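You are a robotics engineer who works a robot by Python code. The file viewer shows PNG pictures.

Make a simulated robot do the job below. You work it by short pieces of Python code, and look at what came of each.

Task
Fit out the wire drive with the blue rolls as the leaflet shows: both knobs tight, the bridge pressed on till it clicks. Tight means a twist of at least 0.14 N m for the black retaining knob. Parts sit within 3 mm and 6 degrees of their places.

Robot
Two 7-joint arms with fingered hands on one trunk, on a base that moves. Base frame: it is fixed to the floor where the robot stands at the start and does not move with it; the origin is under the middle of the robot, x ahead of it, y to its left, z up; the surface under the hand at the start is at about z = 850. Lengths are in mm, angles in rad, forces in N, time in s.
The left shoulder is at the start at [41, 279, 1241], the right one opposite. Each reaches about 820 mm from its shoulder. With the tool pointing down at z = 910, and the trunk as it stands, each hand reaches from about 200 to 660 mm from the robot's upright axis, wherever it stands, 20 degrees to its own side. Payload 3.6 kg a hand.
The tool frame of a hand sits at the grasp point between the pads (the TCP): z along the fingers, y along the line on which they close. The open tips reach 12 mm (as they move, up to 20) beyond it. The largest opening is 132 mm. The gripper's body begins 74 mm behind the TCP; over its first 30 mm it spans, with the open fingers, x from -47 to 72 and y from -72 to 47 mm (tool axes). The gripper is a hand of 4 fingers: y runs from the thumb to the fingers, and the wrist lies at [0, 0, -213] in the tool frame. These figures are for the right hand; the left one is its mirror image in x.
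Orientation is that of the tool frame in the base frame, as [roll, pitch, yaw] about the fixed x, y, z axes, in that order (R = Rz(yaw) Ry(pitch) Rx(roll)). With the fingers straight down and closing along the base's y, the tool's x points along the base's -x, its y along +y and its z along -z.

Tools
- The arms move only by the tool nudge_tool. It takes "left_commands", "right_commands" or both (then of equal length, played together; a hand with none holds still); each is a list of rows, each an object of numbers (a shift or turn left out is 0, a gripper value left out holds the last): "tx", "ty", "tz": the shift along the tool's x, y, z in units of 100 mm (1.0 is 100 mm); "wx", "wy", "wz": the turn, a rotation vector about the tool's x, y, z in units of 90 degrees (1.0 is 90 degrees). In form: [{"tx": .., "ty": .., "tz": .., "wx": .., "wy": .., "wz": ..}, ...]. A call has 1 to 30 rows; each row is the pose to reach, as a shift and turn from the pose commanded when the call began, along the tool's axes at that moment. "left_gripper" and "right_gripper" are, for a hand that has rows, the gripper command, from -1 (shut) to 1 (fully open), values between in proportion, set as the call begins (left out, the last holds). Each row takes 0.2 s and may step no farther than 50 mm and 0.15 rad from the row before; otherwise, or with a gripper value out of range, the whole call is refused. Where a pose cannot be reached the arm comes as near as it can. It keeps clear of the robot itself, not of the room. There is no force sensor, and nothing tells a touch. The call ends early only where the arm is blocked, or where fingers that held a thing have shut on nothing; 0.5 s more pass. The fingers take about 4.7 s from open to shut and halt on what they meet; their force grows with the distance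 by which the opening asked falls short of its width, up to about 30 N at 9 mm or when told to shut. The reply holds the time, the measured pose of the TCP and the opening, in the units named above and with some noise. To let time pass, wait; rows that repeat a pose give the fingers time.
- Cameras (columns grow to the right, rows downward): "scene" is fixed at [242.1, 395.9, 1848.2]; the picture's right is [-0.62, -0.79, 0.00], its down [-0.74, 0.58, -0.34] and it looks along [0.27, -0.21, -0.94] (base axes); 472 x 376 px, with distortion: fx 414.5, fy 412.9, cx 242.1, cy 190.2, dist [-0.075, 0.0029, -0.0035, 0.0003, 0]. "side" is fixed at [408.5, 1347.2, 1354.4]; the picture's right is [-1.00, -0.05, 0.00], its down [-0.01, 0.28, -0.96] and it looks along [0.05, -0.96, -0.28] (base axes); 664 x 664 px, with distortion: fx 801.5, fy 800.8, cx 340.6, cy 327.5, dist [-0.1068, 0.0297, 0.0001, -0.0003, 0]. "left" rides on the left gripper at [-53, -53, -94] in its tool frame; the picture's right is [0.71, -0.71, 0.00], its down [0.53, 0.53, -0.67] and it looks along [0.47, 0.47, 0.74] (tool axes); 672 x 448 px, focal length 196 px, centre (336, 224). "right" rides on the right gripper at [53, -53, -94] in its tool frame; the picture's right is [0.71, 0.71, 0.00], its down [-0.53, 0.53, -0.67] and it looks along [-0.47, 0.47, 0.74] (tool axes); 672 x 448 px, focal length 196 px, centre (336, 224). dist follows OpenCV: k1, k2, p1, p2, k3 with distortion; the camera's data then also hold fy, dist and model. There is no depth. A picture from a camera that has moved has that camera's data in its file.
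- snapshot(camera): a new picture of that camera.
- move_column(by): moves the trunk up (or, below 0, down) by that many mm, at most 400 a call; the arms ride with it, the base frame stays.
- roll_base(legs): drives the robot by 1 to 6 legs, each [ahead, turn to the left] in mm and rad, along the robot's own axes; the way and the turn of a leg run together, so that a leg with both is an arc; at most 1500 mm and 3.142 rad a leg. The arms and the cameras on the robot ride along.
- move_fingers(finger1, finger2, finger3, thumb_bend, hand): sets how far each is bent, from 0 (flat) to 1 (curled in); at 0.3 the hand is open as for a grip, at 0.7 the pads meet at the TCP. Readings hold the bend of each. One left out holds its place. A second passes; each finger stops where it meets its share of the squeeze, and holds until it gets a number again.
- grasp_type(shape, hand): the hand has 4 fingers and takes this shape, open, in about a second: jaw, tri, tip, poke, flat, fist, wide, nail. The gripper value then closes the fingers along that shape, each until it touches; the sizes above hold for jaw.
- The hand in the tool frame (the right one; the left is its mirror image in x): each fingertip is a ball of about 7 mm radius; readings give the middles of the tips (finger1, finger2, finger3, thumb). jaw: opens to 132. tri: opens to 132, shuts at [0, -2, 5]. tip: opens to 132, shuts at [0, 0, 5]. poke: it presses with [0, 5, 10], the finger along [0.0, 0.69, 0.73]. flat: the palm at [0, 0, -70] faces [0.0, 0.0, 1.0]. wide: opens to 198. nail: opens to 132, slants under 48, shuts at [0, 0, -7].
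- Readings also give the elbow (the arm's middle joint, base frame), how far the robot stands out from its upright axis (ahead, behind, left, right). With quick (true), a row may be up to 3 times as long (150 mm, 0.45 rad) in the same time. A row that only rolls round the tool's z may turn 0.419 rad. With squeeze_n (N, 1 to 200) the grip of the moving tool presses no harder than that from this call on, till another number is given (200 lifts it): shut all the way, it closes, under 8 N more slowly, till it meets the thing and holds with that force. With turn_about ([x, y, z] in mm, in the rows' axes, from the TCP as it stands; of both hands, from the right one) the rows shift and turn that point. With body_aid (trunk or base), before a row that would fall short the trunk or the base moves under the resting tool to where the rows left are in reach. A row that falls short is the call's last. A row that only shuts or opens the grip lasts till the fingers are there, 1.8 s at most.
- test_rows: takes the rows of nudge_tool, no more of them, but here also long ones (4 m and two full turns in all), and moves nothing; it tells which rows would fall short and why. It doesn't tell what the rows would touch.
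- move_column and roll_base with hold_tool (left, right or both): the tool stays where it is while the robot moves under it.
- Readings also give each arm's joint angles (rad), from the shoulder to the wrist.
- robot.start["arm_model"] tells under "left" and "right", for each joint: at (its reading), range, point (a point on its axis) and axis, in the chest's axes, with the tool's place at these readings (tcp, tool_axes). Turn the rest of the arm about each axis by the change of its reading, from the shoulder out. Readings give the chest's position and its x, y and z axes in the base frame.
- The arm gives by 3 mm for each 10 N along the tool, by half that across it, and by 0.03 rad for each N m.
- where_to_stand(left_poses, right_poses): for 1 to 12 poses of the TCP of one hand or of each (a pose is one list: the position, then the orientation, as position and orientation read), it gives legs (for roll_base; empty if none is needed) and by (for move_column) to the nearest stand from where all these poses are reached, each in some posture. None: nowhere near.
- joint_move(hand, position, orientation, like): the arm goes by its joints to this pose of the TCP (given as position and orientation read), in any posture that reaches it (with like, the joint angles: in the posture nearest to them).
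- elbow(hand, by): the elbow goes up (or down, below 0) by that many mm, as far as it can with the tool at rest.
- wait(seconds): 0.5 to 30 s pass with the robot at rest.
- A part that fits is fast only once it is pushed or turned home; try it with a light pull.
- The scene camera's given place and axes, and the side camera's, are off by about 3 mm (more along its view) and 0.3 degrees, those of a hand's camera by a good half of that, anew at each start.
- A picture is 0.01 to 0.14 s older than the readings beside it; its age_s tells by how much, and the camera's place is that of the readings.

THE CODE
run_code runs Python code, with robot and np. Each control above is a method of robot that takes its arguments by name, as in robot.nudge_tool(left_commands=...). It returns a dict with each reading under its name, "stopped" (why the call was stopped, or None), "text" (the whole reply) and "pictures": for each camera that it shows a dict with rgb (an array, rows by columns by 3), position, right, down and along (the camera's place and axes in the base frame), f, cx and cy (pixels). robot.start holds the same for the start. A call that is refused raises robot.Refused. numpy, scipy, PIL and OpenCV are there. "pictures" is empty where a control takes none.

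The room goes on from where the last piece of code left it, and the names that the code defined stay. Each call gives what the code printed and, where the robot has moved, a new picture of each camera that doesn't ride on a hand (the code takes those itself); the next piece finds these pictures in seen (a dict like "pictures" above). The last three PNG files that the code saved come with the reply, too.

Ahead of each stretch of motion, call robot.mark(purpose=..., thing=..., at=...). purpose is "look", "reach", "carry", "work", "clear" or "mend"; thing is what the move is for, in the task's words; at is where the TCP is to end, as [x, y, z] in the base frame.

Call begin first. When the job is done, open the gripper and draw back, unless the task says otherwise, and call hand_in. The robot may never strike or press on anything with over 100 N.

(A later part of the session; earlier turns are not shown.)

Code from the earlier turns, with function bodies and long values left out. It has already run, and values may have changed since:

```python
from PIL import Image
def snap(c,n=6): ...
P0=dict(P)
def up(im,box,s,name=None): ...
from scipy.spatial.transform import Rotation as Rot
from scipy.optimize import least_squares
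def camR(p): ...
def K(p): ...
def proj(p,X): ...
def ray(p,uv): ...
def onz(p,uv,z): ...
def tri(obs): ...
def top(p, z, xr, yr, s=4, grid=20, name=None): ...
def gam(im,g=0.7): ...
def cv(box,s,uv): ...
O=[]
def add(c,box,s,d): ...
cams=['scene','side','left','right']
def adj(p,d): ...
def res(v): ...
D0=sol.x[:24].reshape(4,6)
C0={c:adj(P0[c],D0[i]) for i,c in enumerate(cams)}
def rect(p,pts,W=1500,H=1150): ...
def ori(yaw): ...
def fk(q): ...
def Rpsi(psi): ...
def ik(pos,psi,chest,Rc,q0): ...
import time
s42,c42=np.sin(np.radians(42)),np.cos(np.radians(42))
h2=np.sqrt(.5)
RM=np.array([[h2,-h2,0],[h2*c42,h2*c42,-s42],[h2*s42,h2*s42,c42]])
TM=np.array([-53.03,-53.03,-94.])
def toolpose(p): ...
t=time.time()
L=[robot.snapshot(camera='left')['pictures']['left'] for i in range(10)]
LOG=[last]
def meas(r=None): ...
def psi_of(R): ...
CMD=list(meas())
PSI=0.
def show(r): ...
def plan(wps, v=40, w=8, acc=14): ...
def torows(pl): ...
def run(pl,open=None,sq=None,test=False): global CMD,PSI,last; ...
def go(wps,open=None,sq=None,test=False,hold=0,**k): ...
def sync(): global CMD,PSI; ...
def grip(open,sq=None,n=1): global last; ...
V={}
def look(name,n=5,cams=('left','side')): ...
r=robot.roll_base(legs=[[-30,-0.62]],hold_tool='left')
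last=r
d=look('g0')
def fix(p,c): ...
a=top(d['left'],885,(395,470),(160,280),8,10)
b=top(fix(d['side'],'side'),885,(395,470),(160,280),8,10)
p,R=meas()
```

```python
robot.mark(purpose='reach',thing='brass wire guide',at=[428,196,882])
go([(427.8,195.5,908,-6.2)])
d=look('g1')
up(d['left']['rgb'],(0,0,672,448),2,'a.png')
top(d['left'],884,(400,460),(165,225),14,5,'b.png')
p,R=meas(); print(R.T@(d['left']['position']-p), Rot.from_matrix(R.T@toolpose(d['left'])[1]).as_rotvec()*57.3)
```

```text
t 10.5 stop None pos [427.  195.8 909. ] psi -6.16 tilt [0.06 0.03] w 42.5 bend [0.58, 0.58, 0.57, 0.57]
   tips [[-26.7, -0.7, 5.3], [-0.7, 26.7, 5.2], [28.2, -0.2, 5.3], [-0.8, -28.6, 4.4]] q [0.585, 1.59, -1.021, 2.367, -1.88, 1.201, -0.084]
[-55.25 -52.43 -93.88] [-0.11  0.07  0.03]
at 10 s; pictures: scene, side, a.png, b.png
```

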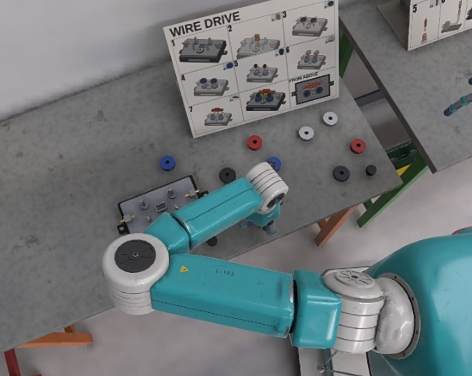

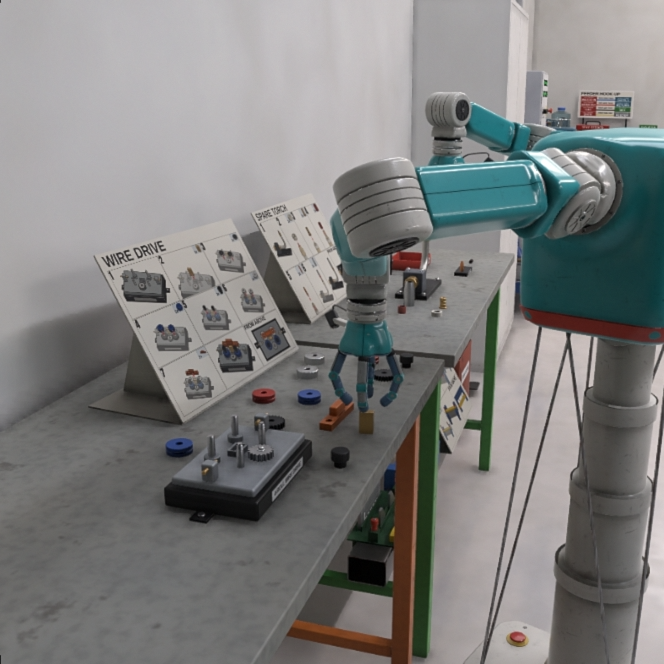

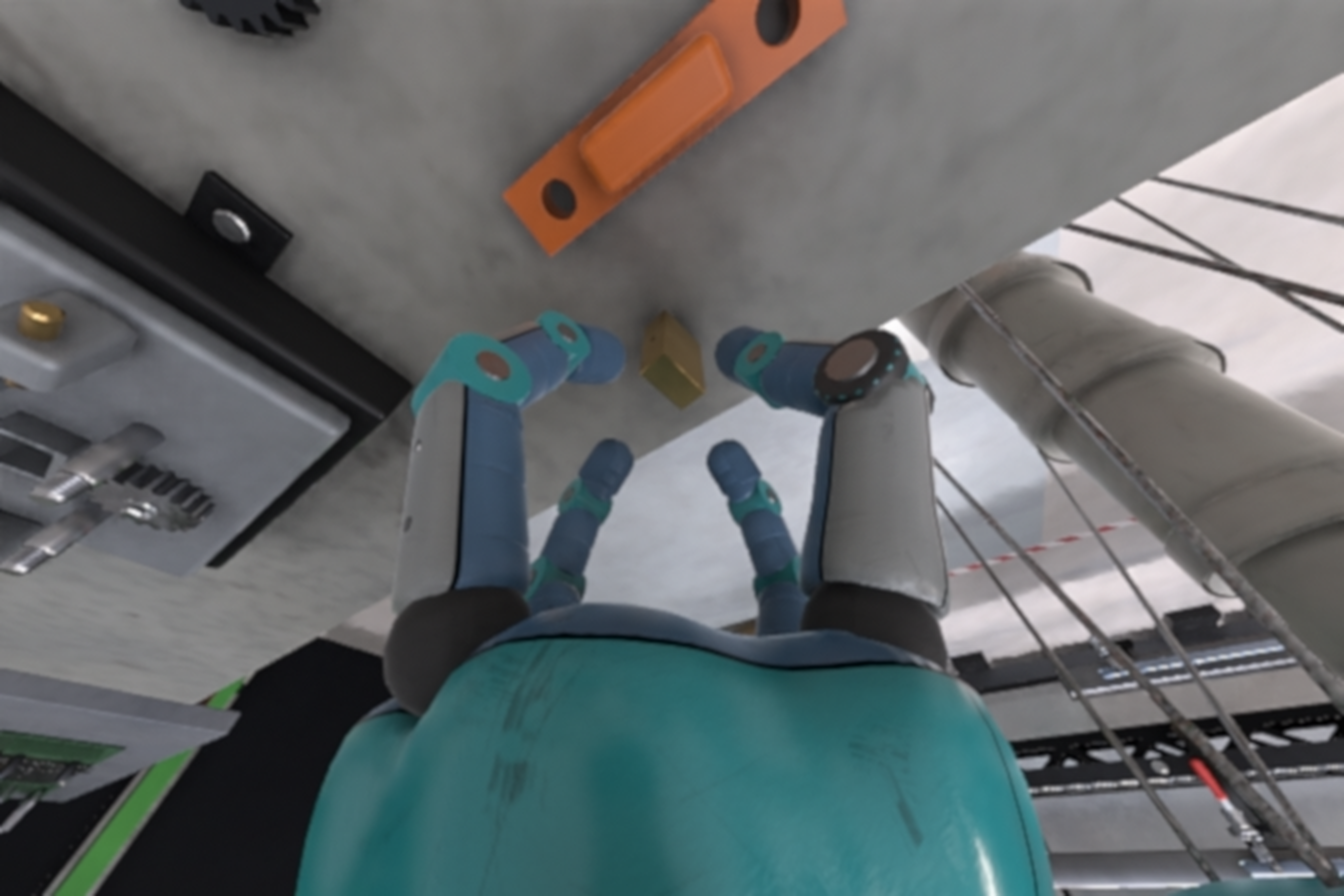

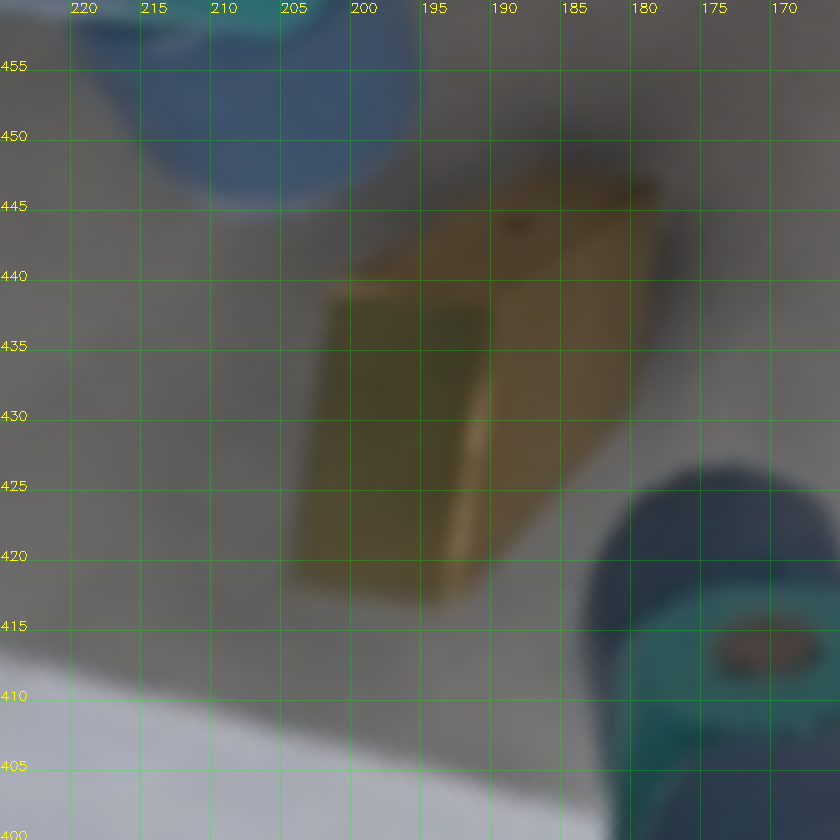

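```python
def fkpose(r):
    p,R,_=fk(r['left_joint angles']); Rc=np.array(r['chest axes']).T
    return Rc@p+r['chest position'],Rc@R
for n in ['start','g0','g1']:
    r=V[n]['r']; a,Ra=meas(r); b,Rb=toolpose(V[n]['left']); c,Rc_=fkpose(r)
    print(n,'read',a,'cam',b,'fk',c,r['chest position'],r['robot x, y, heading'],r['right_position'])
    for R in (Ra,Rb,Rc_): print('    ',round(psi_of(R),2),np.degrees(R[:2,2]))
print(LOG[1]['right_position'],LOG[1]['robot x, y, heading'],fkpose(LOG[1])[0])
a=top(V['g0']['left'],862,(440,520),(90,210),8,10); b=top(V['g1']['left'],862,(440,520),(90,210),8,10)
Image.fromarray(np.vstack([a,b])).save('a.png')
a=top(V['g0']['left'],888,(500,620),(260,400),6,10); b=top(V['g1']['left'],888,(500,620),(260,400),6,10)
Image.fromarray(np.hstack([a,b])).save('b.png')
```

```text
start read [ 467.9  380.4 1163. ] cam [ 468.02  380.78 1161.05] fk [ 467.21  380.84 1164.16] [3.8, 0.4, 1227.0] [-3.1, 0.4, 0.0] [415.1, -57.0, 1117.3]
     0.03 [-0.06  0.03]
     0.01 [-0.03 -0.09]
     -0.06 [-0.03  0.05]
g0 read [436.3 261.5 936.8] cam [436.73 261.86 934.87] fk [435.37 260.66 938.69] [-11.8, 35.2, 1226.4] [-12.4, 35.6, -0.604] [278.5, -269.9, 1116.5]
     -0.44 [0.12 0.09]
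     -0.46 [0.14 0.  ]
     -0.45 [0.15 0.08]
g1 read [427.  195.8 909. ] cam [429.21 196.38 909.04] fk [426.24 194.82 910.83] [-12.3, 35.2, 1226.0] [-12.5, 35.5, -0.604] [279.6, -270.5, 1117.3]
     -6.16 [0.06 0.03]
     -6.19 [0.01 0.15]
     -6.18 [0.1  0.07]
[415.1, -56.8, 1117.5] [-3.1, 0.4, 0.0] [443.33 249.84 939.82]
at 10 s; pictures: a.png, b.png
```

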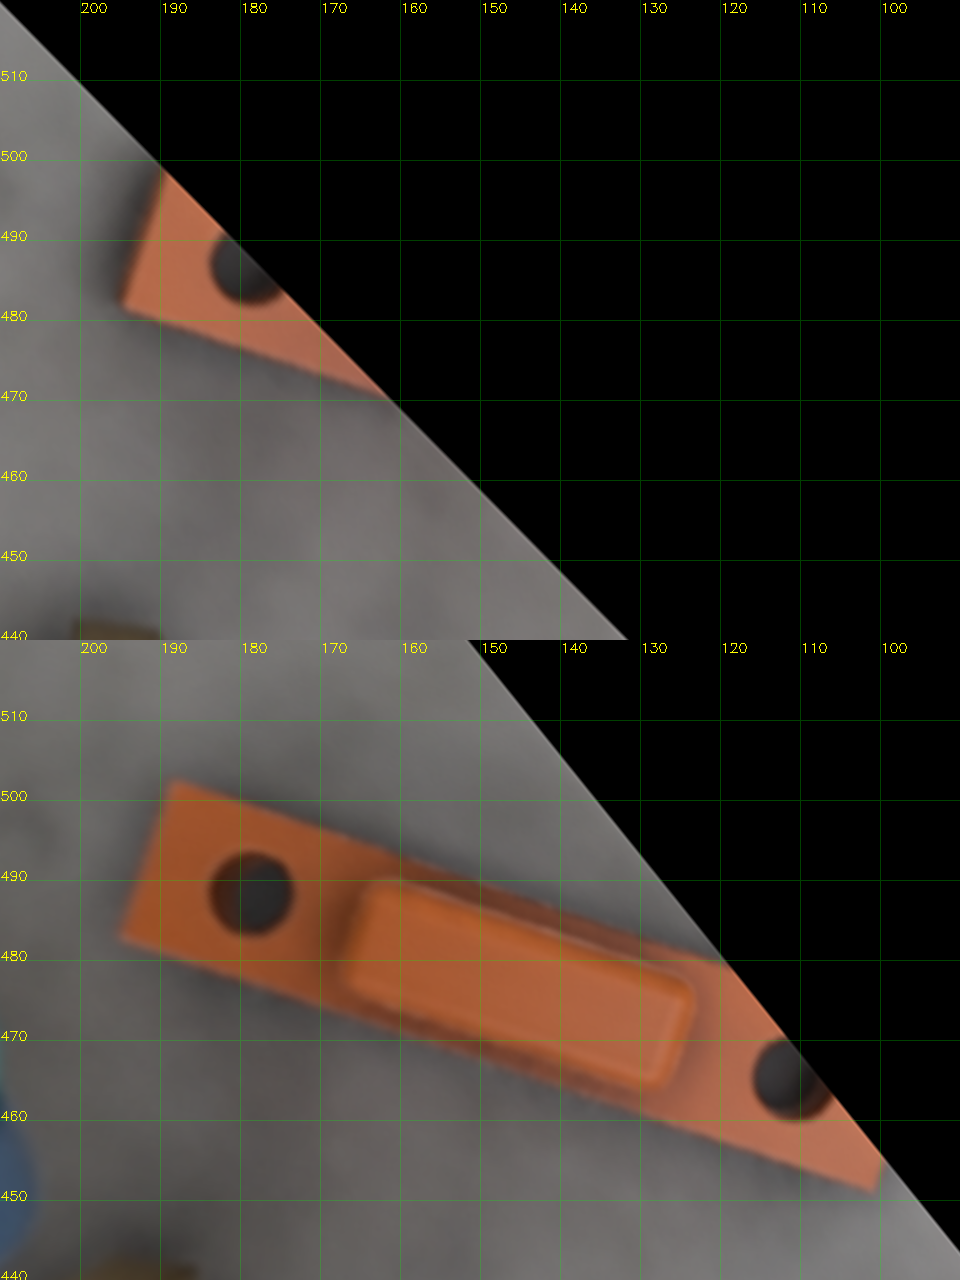

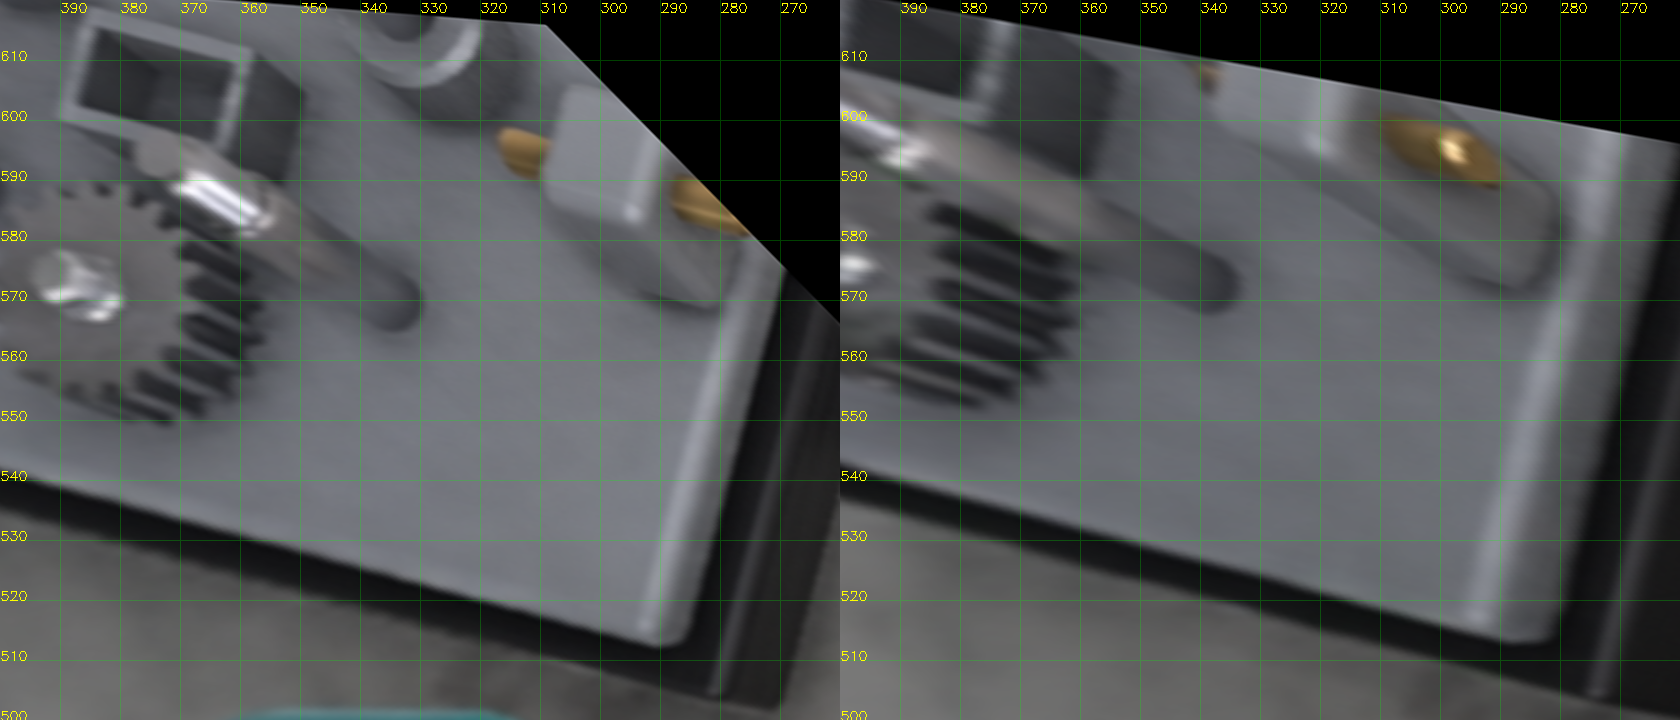

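```python
HE=np.zeros(6)
def hcam(d,he=None,dp=None):
    he=HE if he is None else he
    p,R=meas(d['r'])
    if dp is not None: p=p+dp[:3]; R=Rot.from_rotvec(dp[3:]).as_matrix()@R
    A=RM@Rot.from_rotvec(he[3:]).as_matrix().T@R.T
    return dict(rgb=d['left']['rgb'],position=p+R@(TM+he[:3]),right=A[0],down=A[1],along=A[2],f=195.7,cx=335.5,cy=223.5)
go([(427.1,195.4,881.5,-6.2)])
grip(0,sq=12)
d=look('g2')
up(gam(d['left']['rgb']),(236,130,436,290),6,'a.png')
top(hcam(d),884,(400,460),(165,225),14,5,'b.png');
```

```text
t 11.5 stop None pos [425.8 193.6 881.9] psi -6.16 tilt [-0.05  0.04] w 42.5 bend [0.58, 0.58, 0.57, 0.57]
   tips [[-26.7, -0.7, 5.3], [-0.7, 26.7, 5.2], [28.2, -0.2, 5.3], [-0.8, -28.6, 4.4]] q [0.541, 1.531, -1.052, 2.325, -1.963, 1.182, -0.073]
t 13.3 stop None pos [426.8 194.5 879.9] psi -6.16 tilt [0.06 0.03] w 11.2 bend [0.65, 0.68, 0.65, 0.68]
   tips [[-15.0, -0.5, 4.3], [0.6, 10.1, 4.8], [16.1, -0.1, 4.6], [0.4, -10.0, 4.9]] q [0.541, 1.527, -1.054, 2.323, -1.965, 1.182, -0.073]
at 13 s; pictures: scene, side, a.png, b.png
```

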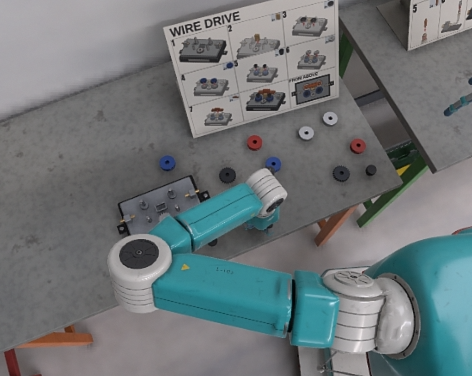

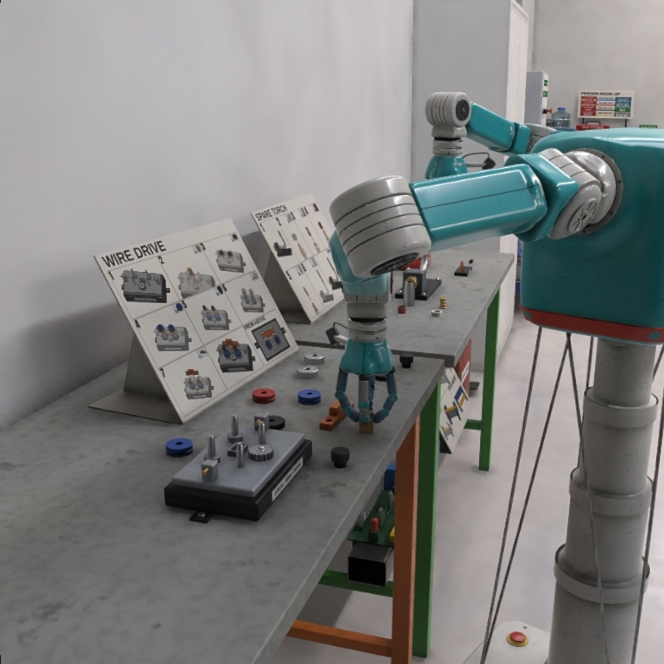

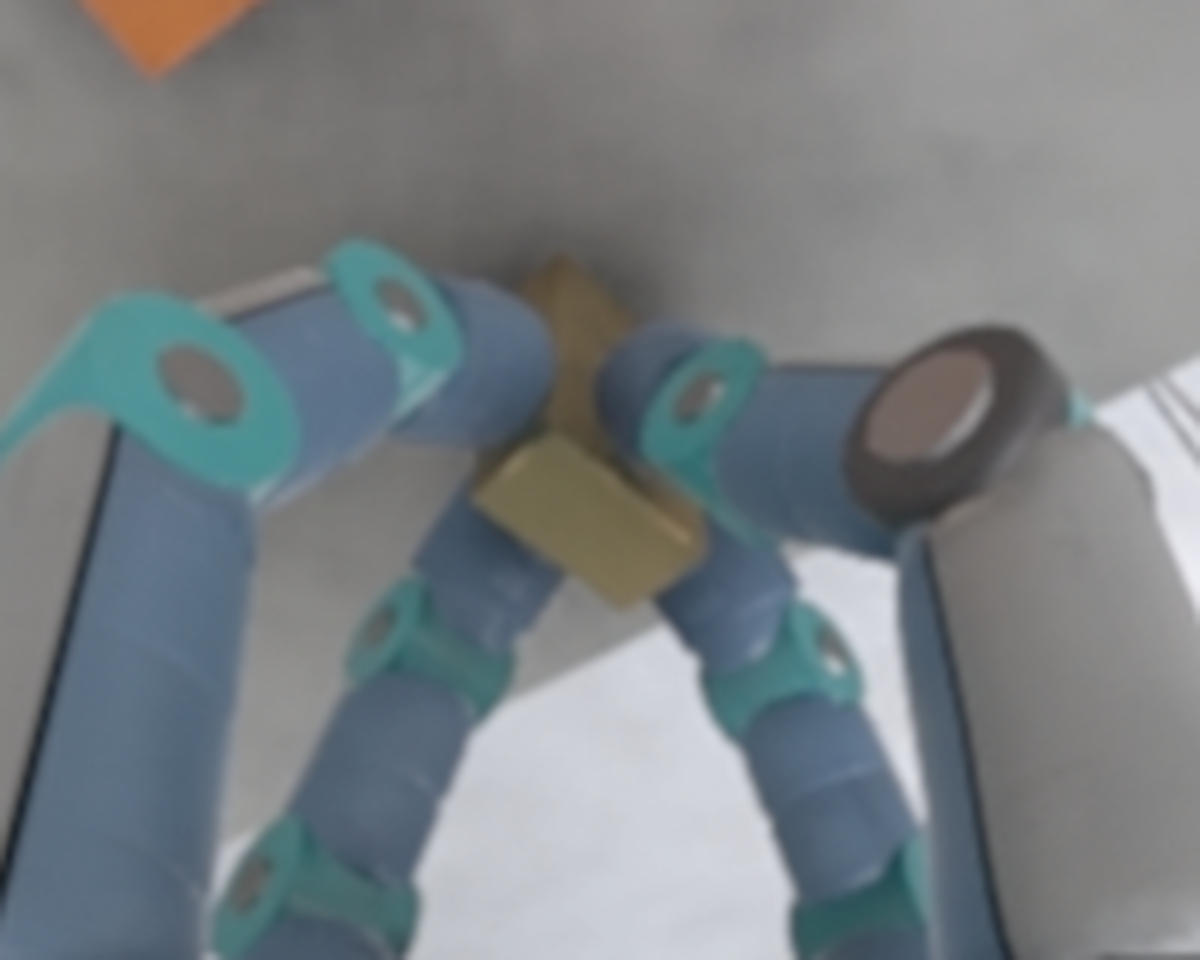

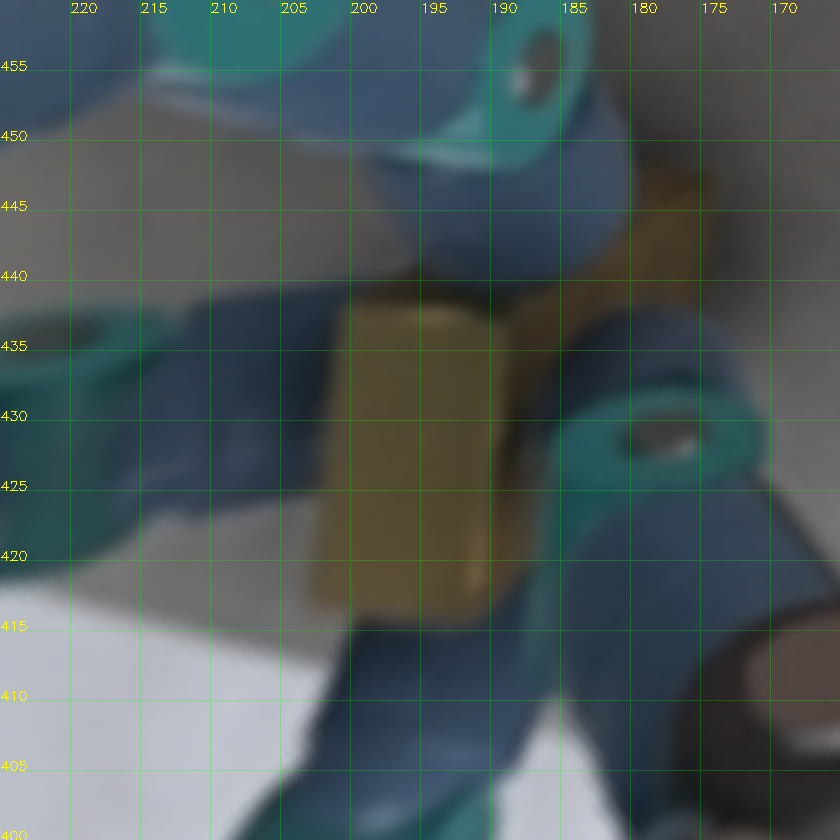

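```python
robot.mark(purpose='carry',thing='brass wire guide',at=[598,364,918])
go([(427.1,195.4,935,-6.2),(560,325,985,62),(598,364,975,75),(598,364,955,75)])
d=look('g3')
up(gam(d['left']['rgb']),(136,0,536,300),3,'a.png')
top(hcam(d),897,(540,680),(290,450),8,10,'b.png')
up(gam(d['side']['rgb']),(170,370,310,500),7,'c.png');print(fkpose(last)[0],toolpose(d['left'])[0])
```

```text
t 17.0 stop None pos [598.1 363.6 953.5] psi 74.92 tilt [ 0.06 -0.13] w 11.1 bend [0.65, 0.68, 0.65, 0.68]
   tips [[-15.0, -0.5, 4.3], [0.6, 10.1, 4.8], [16.1, -0.1, 4.6], [0.4, -10.0, 4.9]] q [0.504, 1.838, -0.977, 1.681, -1.319, 1.07, 0.332]
[596.02 362.58 955.7 ] [599.29 364.57 954.25]
at 17 s; pictures: scene, side, a.png, b.png, c.png
```

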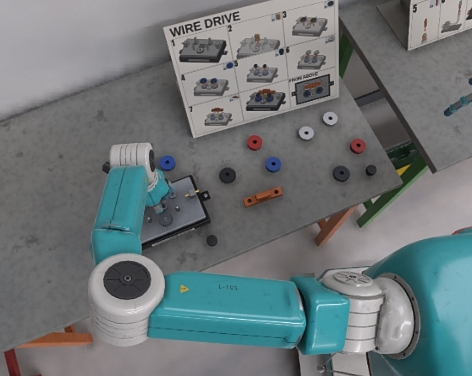

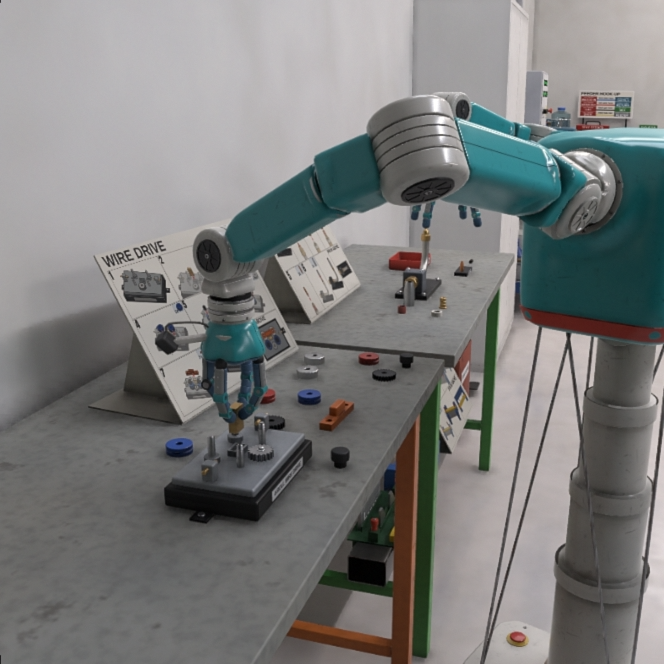

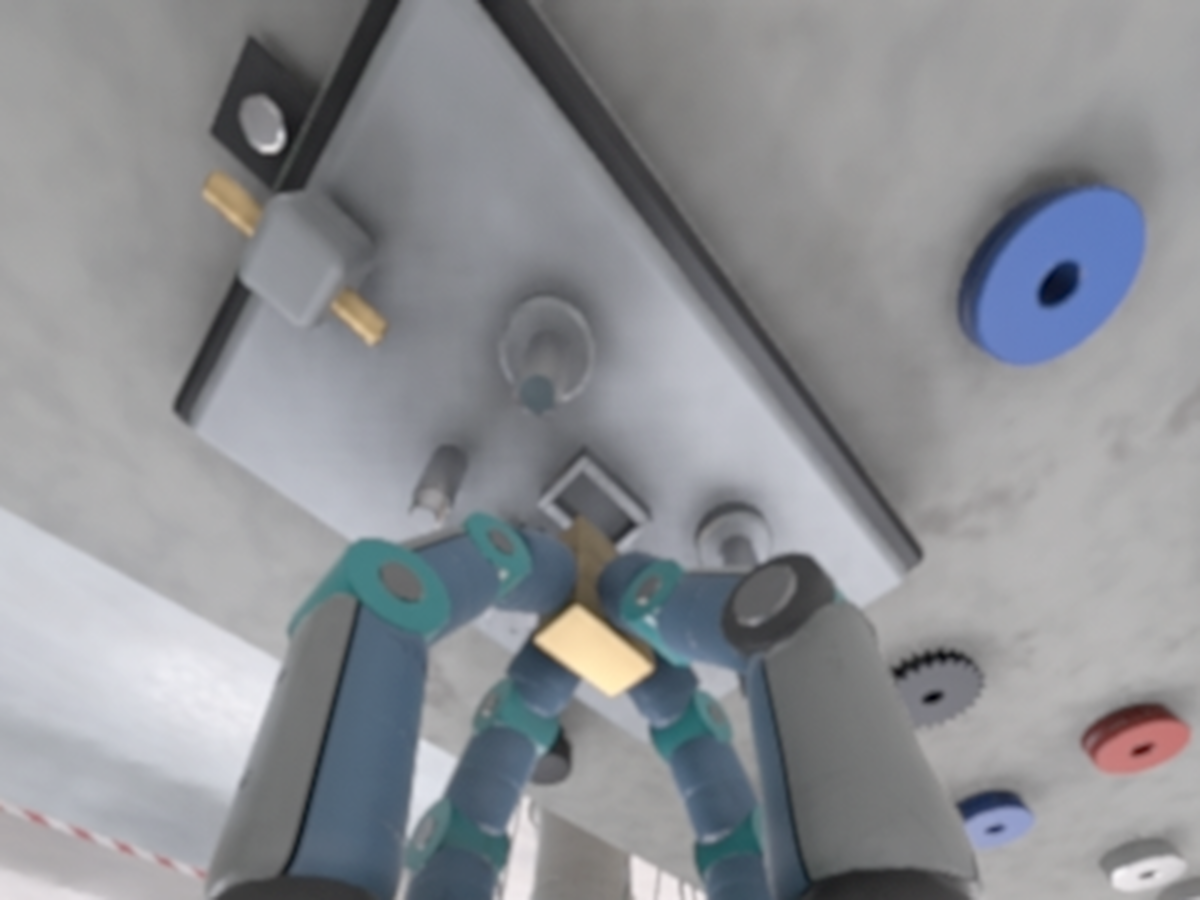

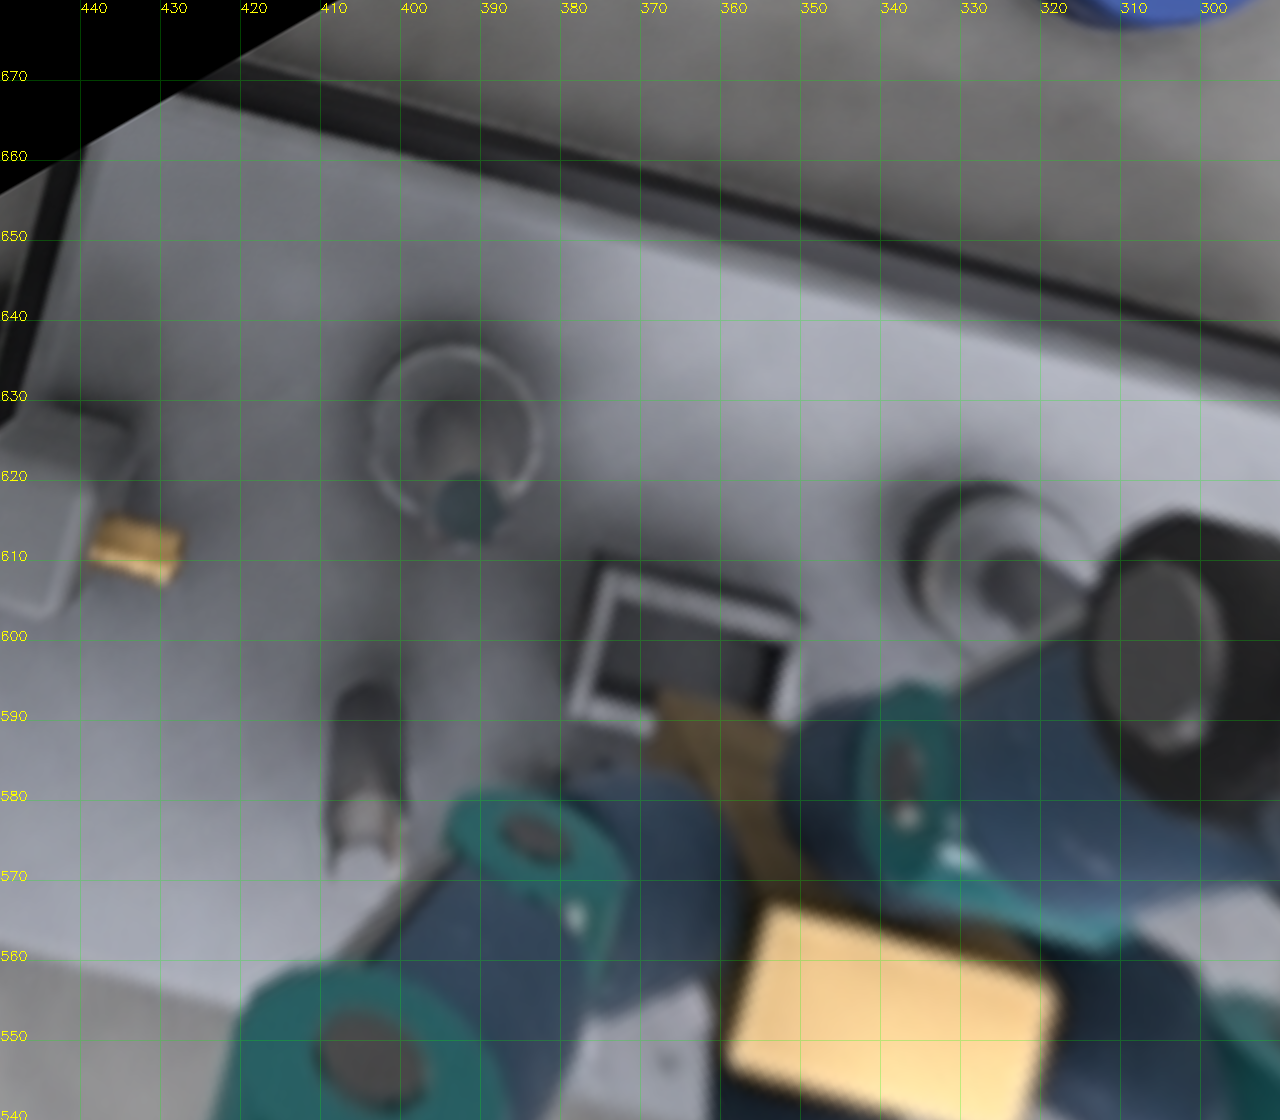

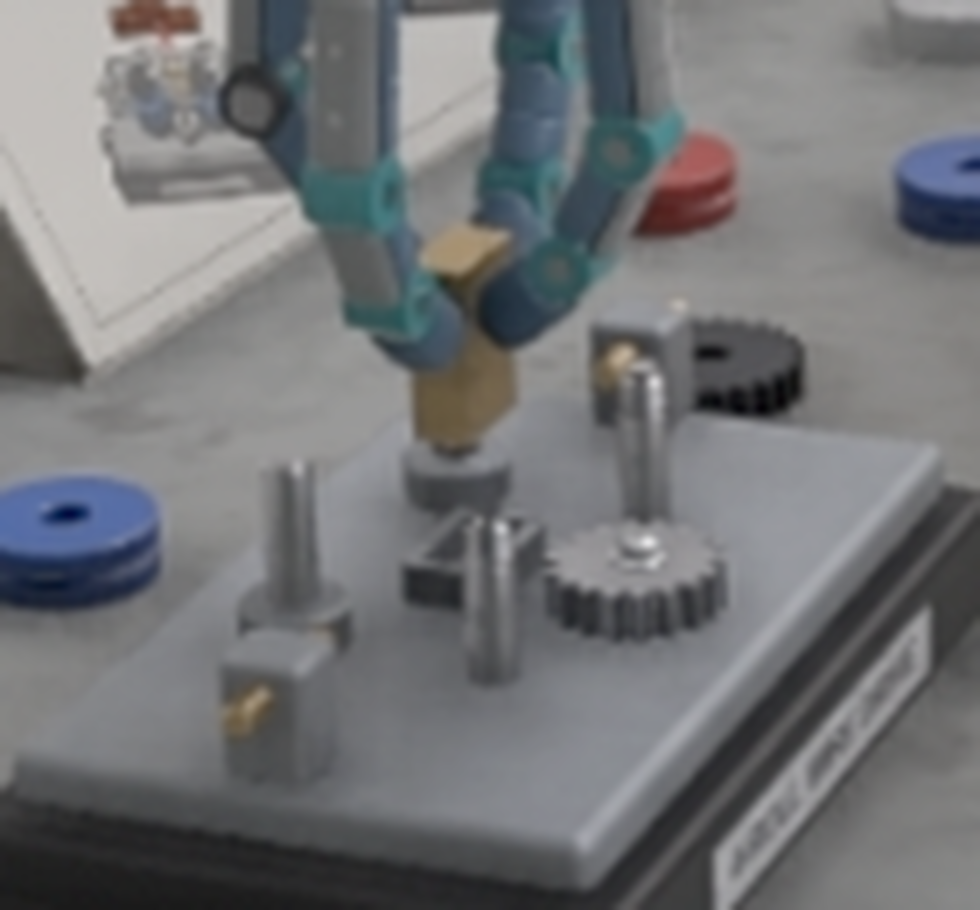

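```python
def tp(p,z,x1,y1,s,uv): return proj(p,[x1-uv[1]/s,y1-uv[0]/s,z])
OB=[(('start' if c=='left' else c),k,uv) for c,k,uv in O if k not in('guide','pNL','pNR','pFL','leaf')]
def addv(v,box,s,d):
    for k,u in d.items(): OB.append((v,k,cv(box,s,u)))
def addt(v,p,z,x1,y1,s,d):
    for k,u in d.items(): OB.append((v,k,tp(p,z,x1,y1,s,u)))
addv('g3',(136,0),3,dict(blue2=(1059,284),gear1=(933,697),red1=(1143,749),blue1=(995,828),steel1=(1147,875),tLf=(250,36),tLn=(210,130)))
addt('g3',hcam(V['g3']),897,680,450,8,dict(sFL=(603,565),sNL=(568,715),sFR=(806,620),shL=(455,432),BL=(468,509),FL=(365,878)))
addt('start',C0['left'],897,680,480,7,dict(sFL=(740,488),sNL=(706,610),sNR=(888,662),tLn=(97,507)))
addt('g0',V['g0']['left'],897,640,440,7,dict(sFL=(462,204),sNL=(427,328),sFR=(643,252),FR=(538,364)))
addt('g0',V['g0']['left'],862,520,210,8,dict(hL=(252,263),bc=(123,308)))
addt('g1',V['g1']['left'],862,520,210,8,dict(hL=(252,254),bc=(120,298),hR=(795,438)))
addt('g0',V['g0']['left'],885,470,280,8,dict(gd=(675,337)))
addt('g1',V['g1']['left'],884,460,225,14,dict(gd=(393,445)))
addv('g0',(0,0),2,dict(tRn=(429,20)))
addv('g1',(0,0),2,dict(tRn=(293,236)))
addv('side',(155,405),8,dict(tLf=(277,912),tLn=(413,932),shL=(457,412)))
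def bundle(verbose=True):
    global HE,FX,CF,DP
    cnt={}
    for v,k,u in OB: cnt[k]=cnt.get(k,0)+1
    ob=[o for o in OB if cnt[o[1]]>1]
    nm=sorted({k for _,k,_ in ob}); fx=['scene','side','right']; vs=sorted({v for v,_,_ in ob if v not in fx})
    def cs(x):
        C={c:adj(P0[c],x[6*i:6*i+6]) for i,c in enumerate(fx)}
        for i,v in enumerate(vs): C[v]=hcam(V[v],x[18:24],x[24+6*i:30+6*i])
        return C
    n0=24+6*len(vs); C=cs(np.zeros(n0))
    X0=np.array([tri([(C[v],u) for v,k,u in ob if k==n])[0] for n in nm])
    sg=np.r_[[2.5]*3,[.004]*3,[2.5]*3,[.004]*3,[1.8]*3,[.003]*3,[1.5]*3,[.004]*3,([.5]*3+[.001]*3)*len(vs)]
    def rs(x):
        C=cs(x);X=x[n0:].reshape(-1,3)
        return np.r_[np.concatenate([(proj(C[v],X[nm.index(k)])-u)/.3 for v,k,u in ob]),x[:n0]/sg]
    s=least_squares(rs,np.r_[np.zeros(n0),X0.ravel()],x_scale=np.r_[sg,np.ones(X0.size)],loss='soft_l1',f_scale=2)
    sd=np.sqrt(np.diag(np.linalg.inv(s.jac.T@s.jac)))
    HE=s.x[18:24];CF=cs(s.x);FX=dict(zip(nm,s.x[n0:].reshape(-1,3)));DP={v:s.x[24+6*i:30+6*i] for i,v in enumerate(vs)}
    u=np.array([1,1,1,57.3,57.3,57.3]);print('cost',s.cost,'HE',HE*u,sd[18:24]*u)
    for v in vs: print(v,DP[v]*u)
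    if verbose:
        for n in nm: print(n,FX[n],' '.join(f'{v}{np.round(proj(CF[v],FX[n])-uv,1)}' for v,k,uv in ob if k==n))
bundle()
c=CF['g3']; zt=meas()[0][2]+DP['g3'][2]
a=[top(c,z,(580,616),(344,384),14,5) for z in (FX['sFL'][2],zt-30.5,zt+3.5)]
Image.fromarray(gam(np.hstack(a))).save('a.png')
```

```text
cost 26.19215192653501 HE [ 0.54 -0.39  0.55 -0.07  0.11 -0.  ] [0.64 0.75 1.19 0.13 0.09 0.1 ]
g0 [-0.42 -0.07 -0.32 -0.01  0.    0.01]
g1 [ 0.11  0.06  0.2   0.   -0.01  0.  ]
g3 [ 0.21  0.01  0.16 -0.02  0.02 -0.02]
start [ 0.17  0.15 -0.12 -0.   -0.01  0.  ]
BL [626.29 392.6  927.34] side[-0.1 -0.5] start[0.3 0.5] g3[ 0.2 -0.2]
FL [585.71 402.86 921.18] side[ 0.4 -0. ] start[-0.6  0.4] g3[ 0.3 -0.1]
FR [567.73 333.54 922.9 ] side[-0.1 -0.1] start[-0.2 -0.4] g0[0.1 0.1]
bc [479.8  194.09 862.21] g0[-0.  -0.1] g1[0.1 0.1]
blue1 [526.52  66.22 863.4 ] scene[-0.1 -0. ] side[0.1 0.2] right[-0.2  0.1] g3[-0.1  0.2]
blue2 [699.78 280.97 864.03] side[0.2 0.1] right[0.  0.1] g3[ 0. -0.]
gd [426.25 195.06 886.08] g0[-0. -0.] g1[0. 0.]
gear1 [577.4  177.51 859.61] scene[0.  0.1] side[-0.   0.1] right[-0.3  0.1] g3[-0.1  0.1]
gear2 [398.1  -57.56 859.71] scene[-0.   0.1] side[ 0.3 -0. ] right[-0.2  0.1]
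hL [485.4  177.8  861.77] scene[-0.1  0.1] side[-0.1 -0. ] right[ 0.3 -0.3] g0[ 0.1 -0. ] g1[-0.1  0. ]
hR [462.4  109.83 861.5 ] scene[0.1 0.1] side[-0.2 -0. ] right[ 0.3 -0.1] g1[-0. -0.]
knob1 [460.93 313.2  873.56] scene[ 0.  -0.3] side[0.2 0. ] start[-0.1  0. ]
knob2 [ 355.79 -118.96  873.79] scene[ 0.1 -0.3] side[-0.   0.1] right[0.1 0. ]
pin [564.27 371.66 902.8 ] side[-0. -0.] start[0. 0.]
red1 [605.48  64.82 863.52] scene[-0.1  0. ] side[-0.2  0. ] right[-0.2 -0. ] g3[-0.1  0.2]
red2 [ 428.44 -144.84  863.74] scene[-0.   0.2] side[-0.1 -0.1] right[-0. -0.]
sFL [609.63 374.1  897.53] g3[-0.4  0.1] start[-0.  -0.2] g0[ 0.  -0.1]
sFR [602.94 348.48 897.29] g3[ 0.1 -0. ] g0[0.  0.1]
sNL [591.47 378.49 898.13] g3[-0.2 -0.1] start[ 0.5 -0. ] g0[-0.1 -0.1]
shL [626.46 392.31 897.73] g3[ 0. -0.] side[ 0.1 -0. ]
steel1 [540.98 -60.15 864.07] scene[ 0.  -0.1] side[-0.1 -0. ] right[ 0.3 -0.2] g3[ 0.1 -0. ]
steel2 [ 534.65 -140.76  863.72] scene[0. 0.] side[0. 0.] right[-0.  0.]
tLf [639.57 477.16 852.17] g3[ 0.  -0.1] side[ 0.4 -0. ]
tLn [617.82 483.18 852.58] g3[-0.2  0.3] start[-0.1 -0.5] side[-0.4  0.2]
tRn [552.92 248.06 852.75] g0[0. 0.] g1[-0. -0.]
at 17 s; pictures: a.png
```

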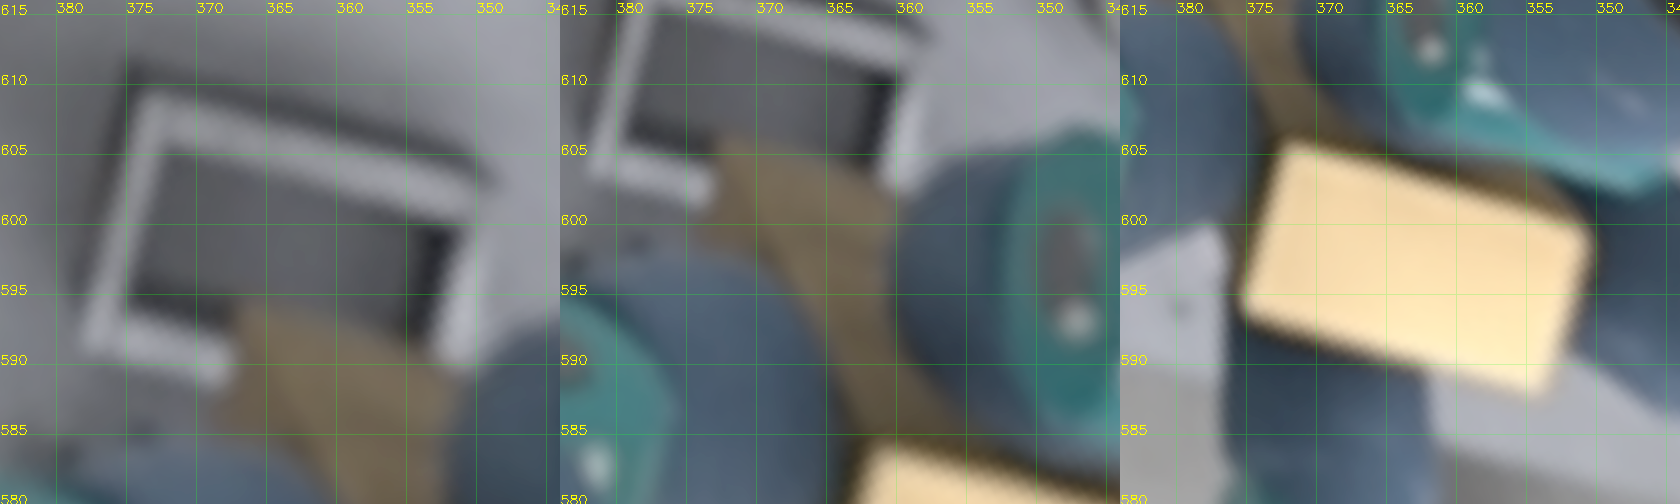

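```python
go([(597.1,363.5,932.5,75.1)])
d=look('g4'); c=hcam(d); zt=meas()[0][2]
a=[top(c,z,(580,616),(344,384),14,5) for z in (898,zt-30.5,zt+5.5)]
Image.fromarray(gam(np.hstack(a))).save('a.png')
up(gam(d['side']['rgb']),(205,405,275,475),12,'c.png');print(fkpose(last)[0],toolpose(d['left'])[0])
```

```text
t 18.1 stop None pos [597.2 362.6 931.9] psi 74.92 tilt [ 0.06 -0.13] w 10.9 bend [0.65, 0.68, 0.65, 0.68]
   tips [[-15.0, -0.5, 4.3], [0.6, 10.1, 4.8], [16.1, -0.1, 4.6], [0.4, -10.0, 4.9]] q [0.483, 1.798, -0.993, 1.665, -1.351, 1.033, 0.342]
[595.39 362.96 933.22] [597.35 363.12 930.35]
at 18 s; pictures: scene, side, a.png, c.png
```

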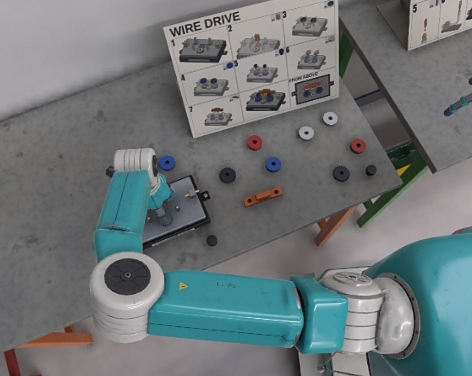

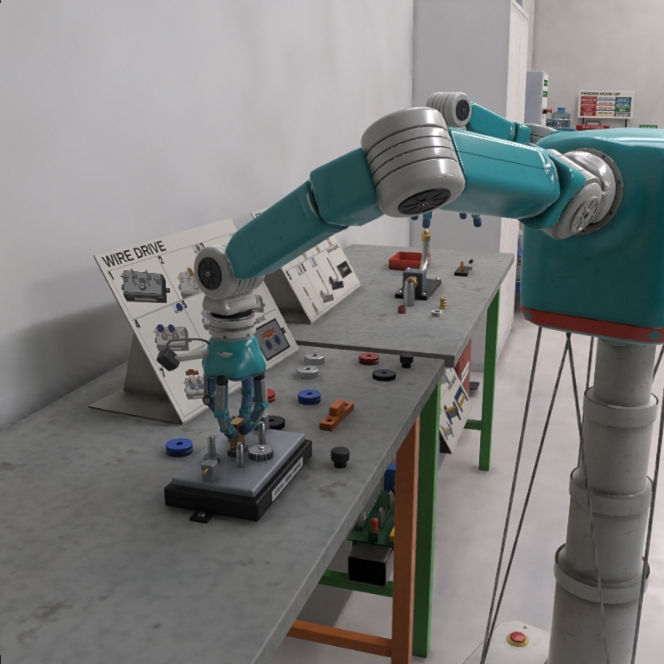

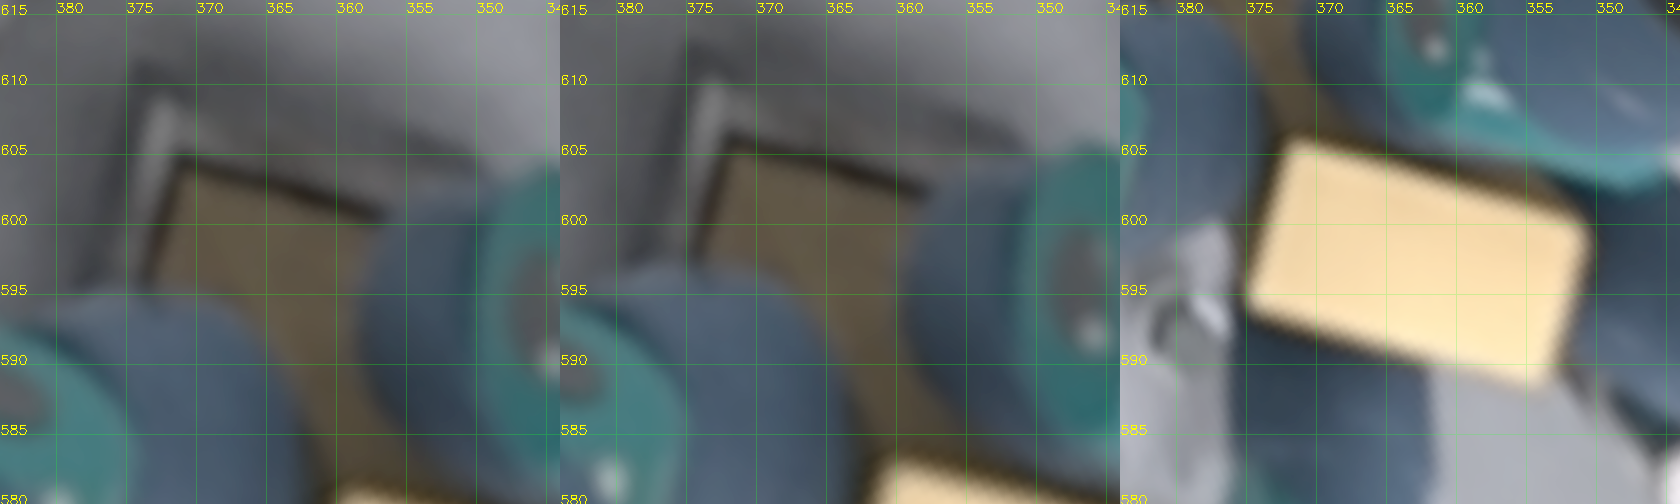

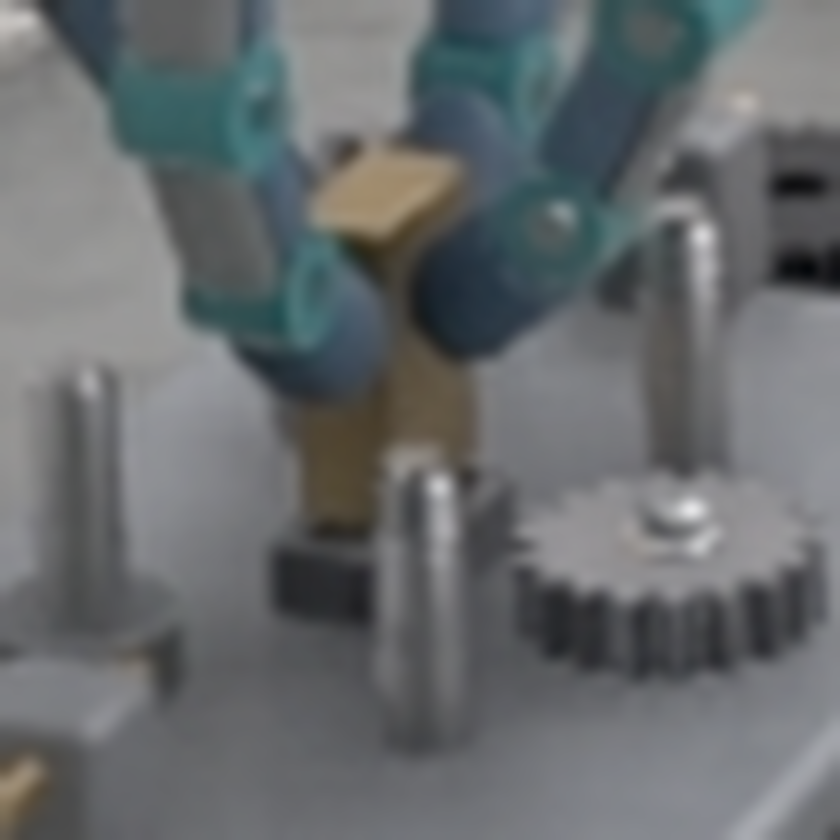

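```python
go([(597.0,363.4,917,75.1)],v=5,acc=5)
d=look('g5'); c=hcam(d); zt=meas()[0][2]
a=[top(c,z,(580,616),(344,384),14,5) for z in (898,924)]
Image.fromarray(gam(np.hstack(a))).save('a.png')
Image.fromarray(np.hstack([up(gam(V[v]['left']['rgb']),(296,150,376,250),8) for v in ('g4','g5')])).save('b.png')
up(gam(d['side']['rgb']),(205,405,275,475),12,'c.png');print(fkpose(last)[0],toolpose(d['left'])[0])
```

```text
t 19.4 stop None pos [598.  361.7 920.5] psi 74.75 tilt [ 0.14 -0.04] w 10.9 bend [0.65, 0.68, 0.65, 0.68]
   tips [[-15.0, -0.5, 4.3], [0.6, 10.1, 4.8], [16.1, -0.1, 4.6], [0.4, -10.0, 4.9]] q [0.471, 1.775, -1.0, 1.655, -1.372, 1.012, 0.351]
[595.27 363.06 921.2 ] [597.75 364.   919.5 ]
at 19 s; pictures: scene, side, a.png, b.png, c.png
```

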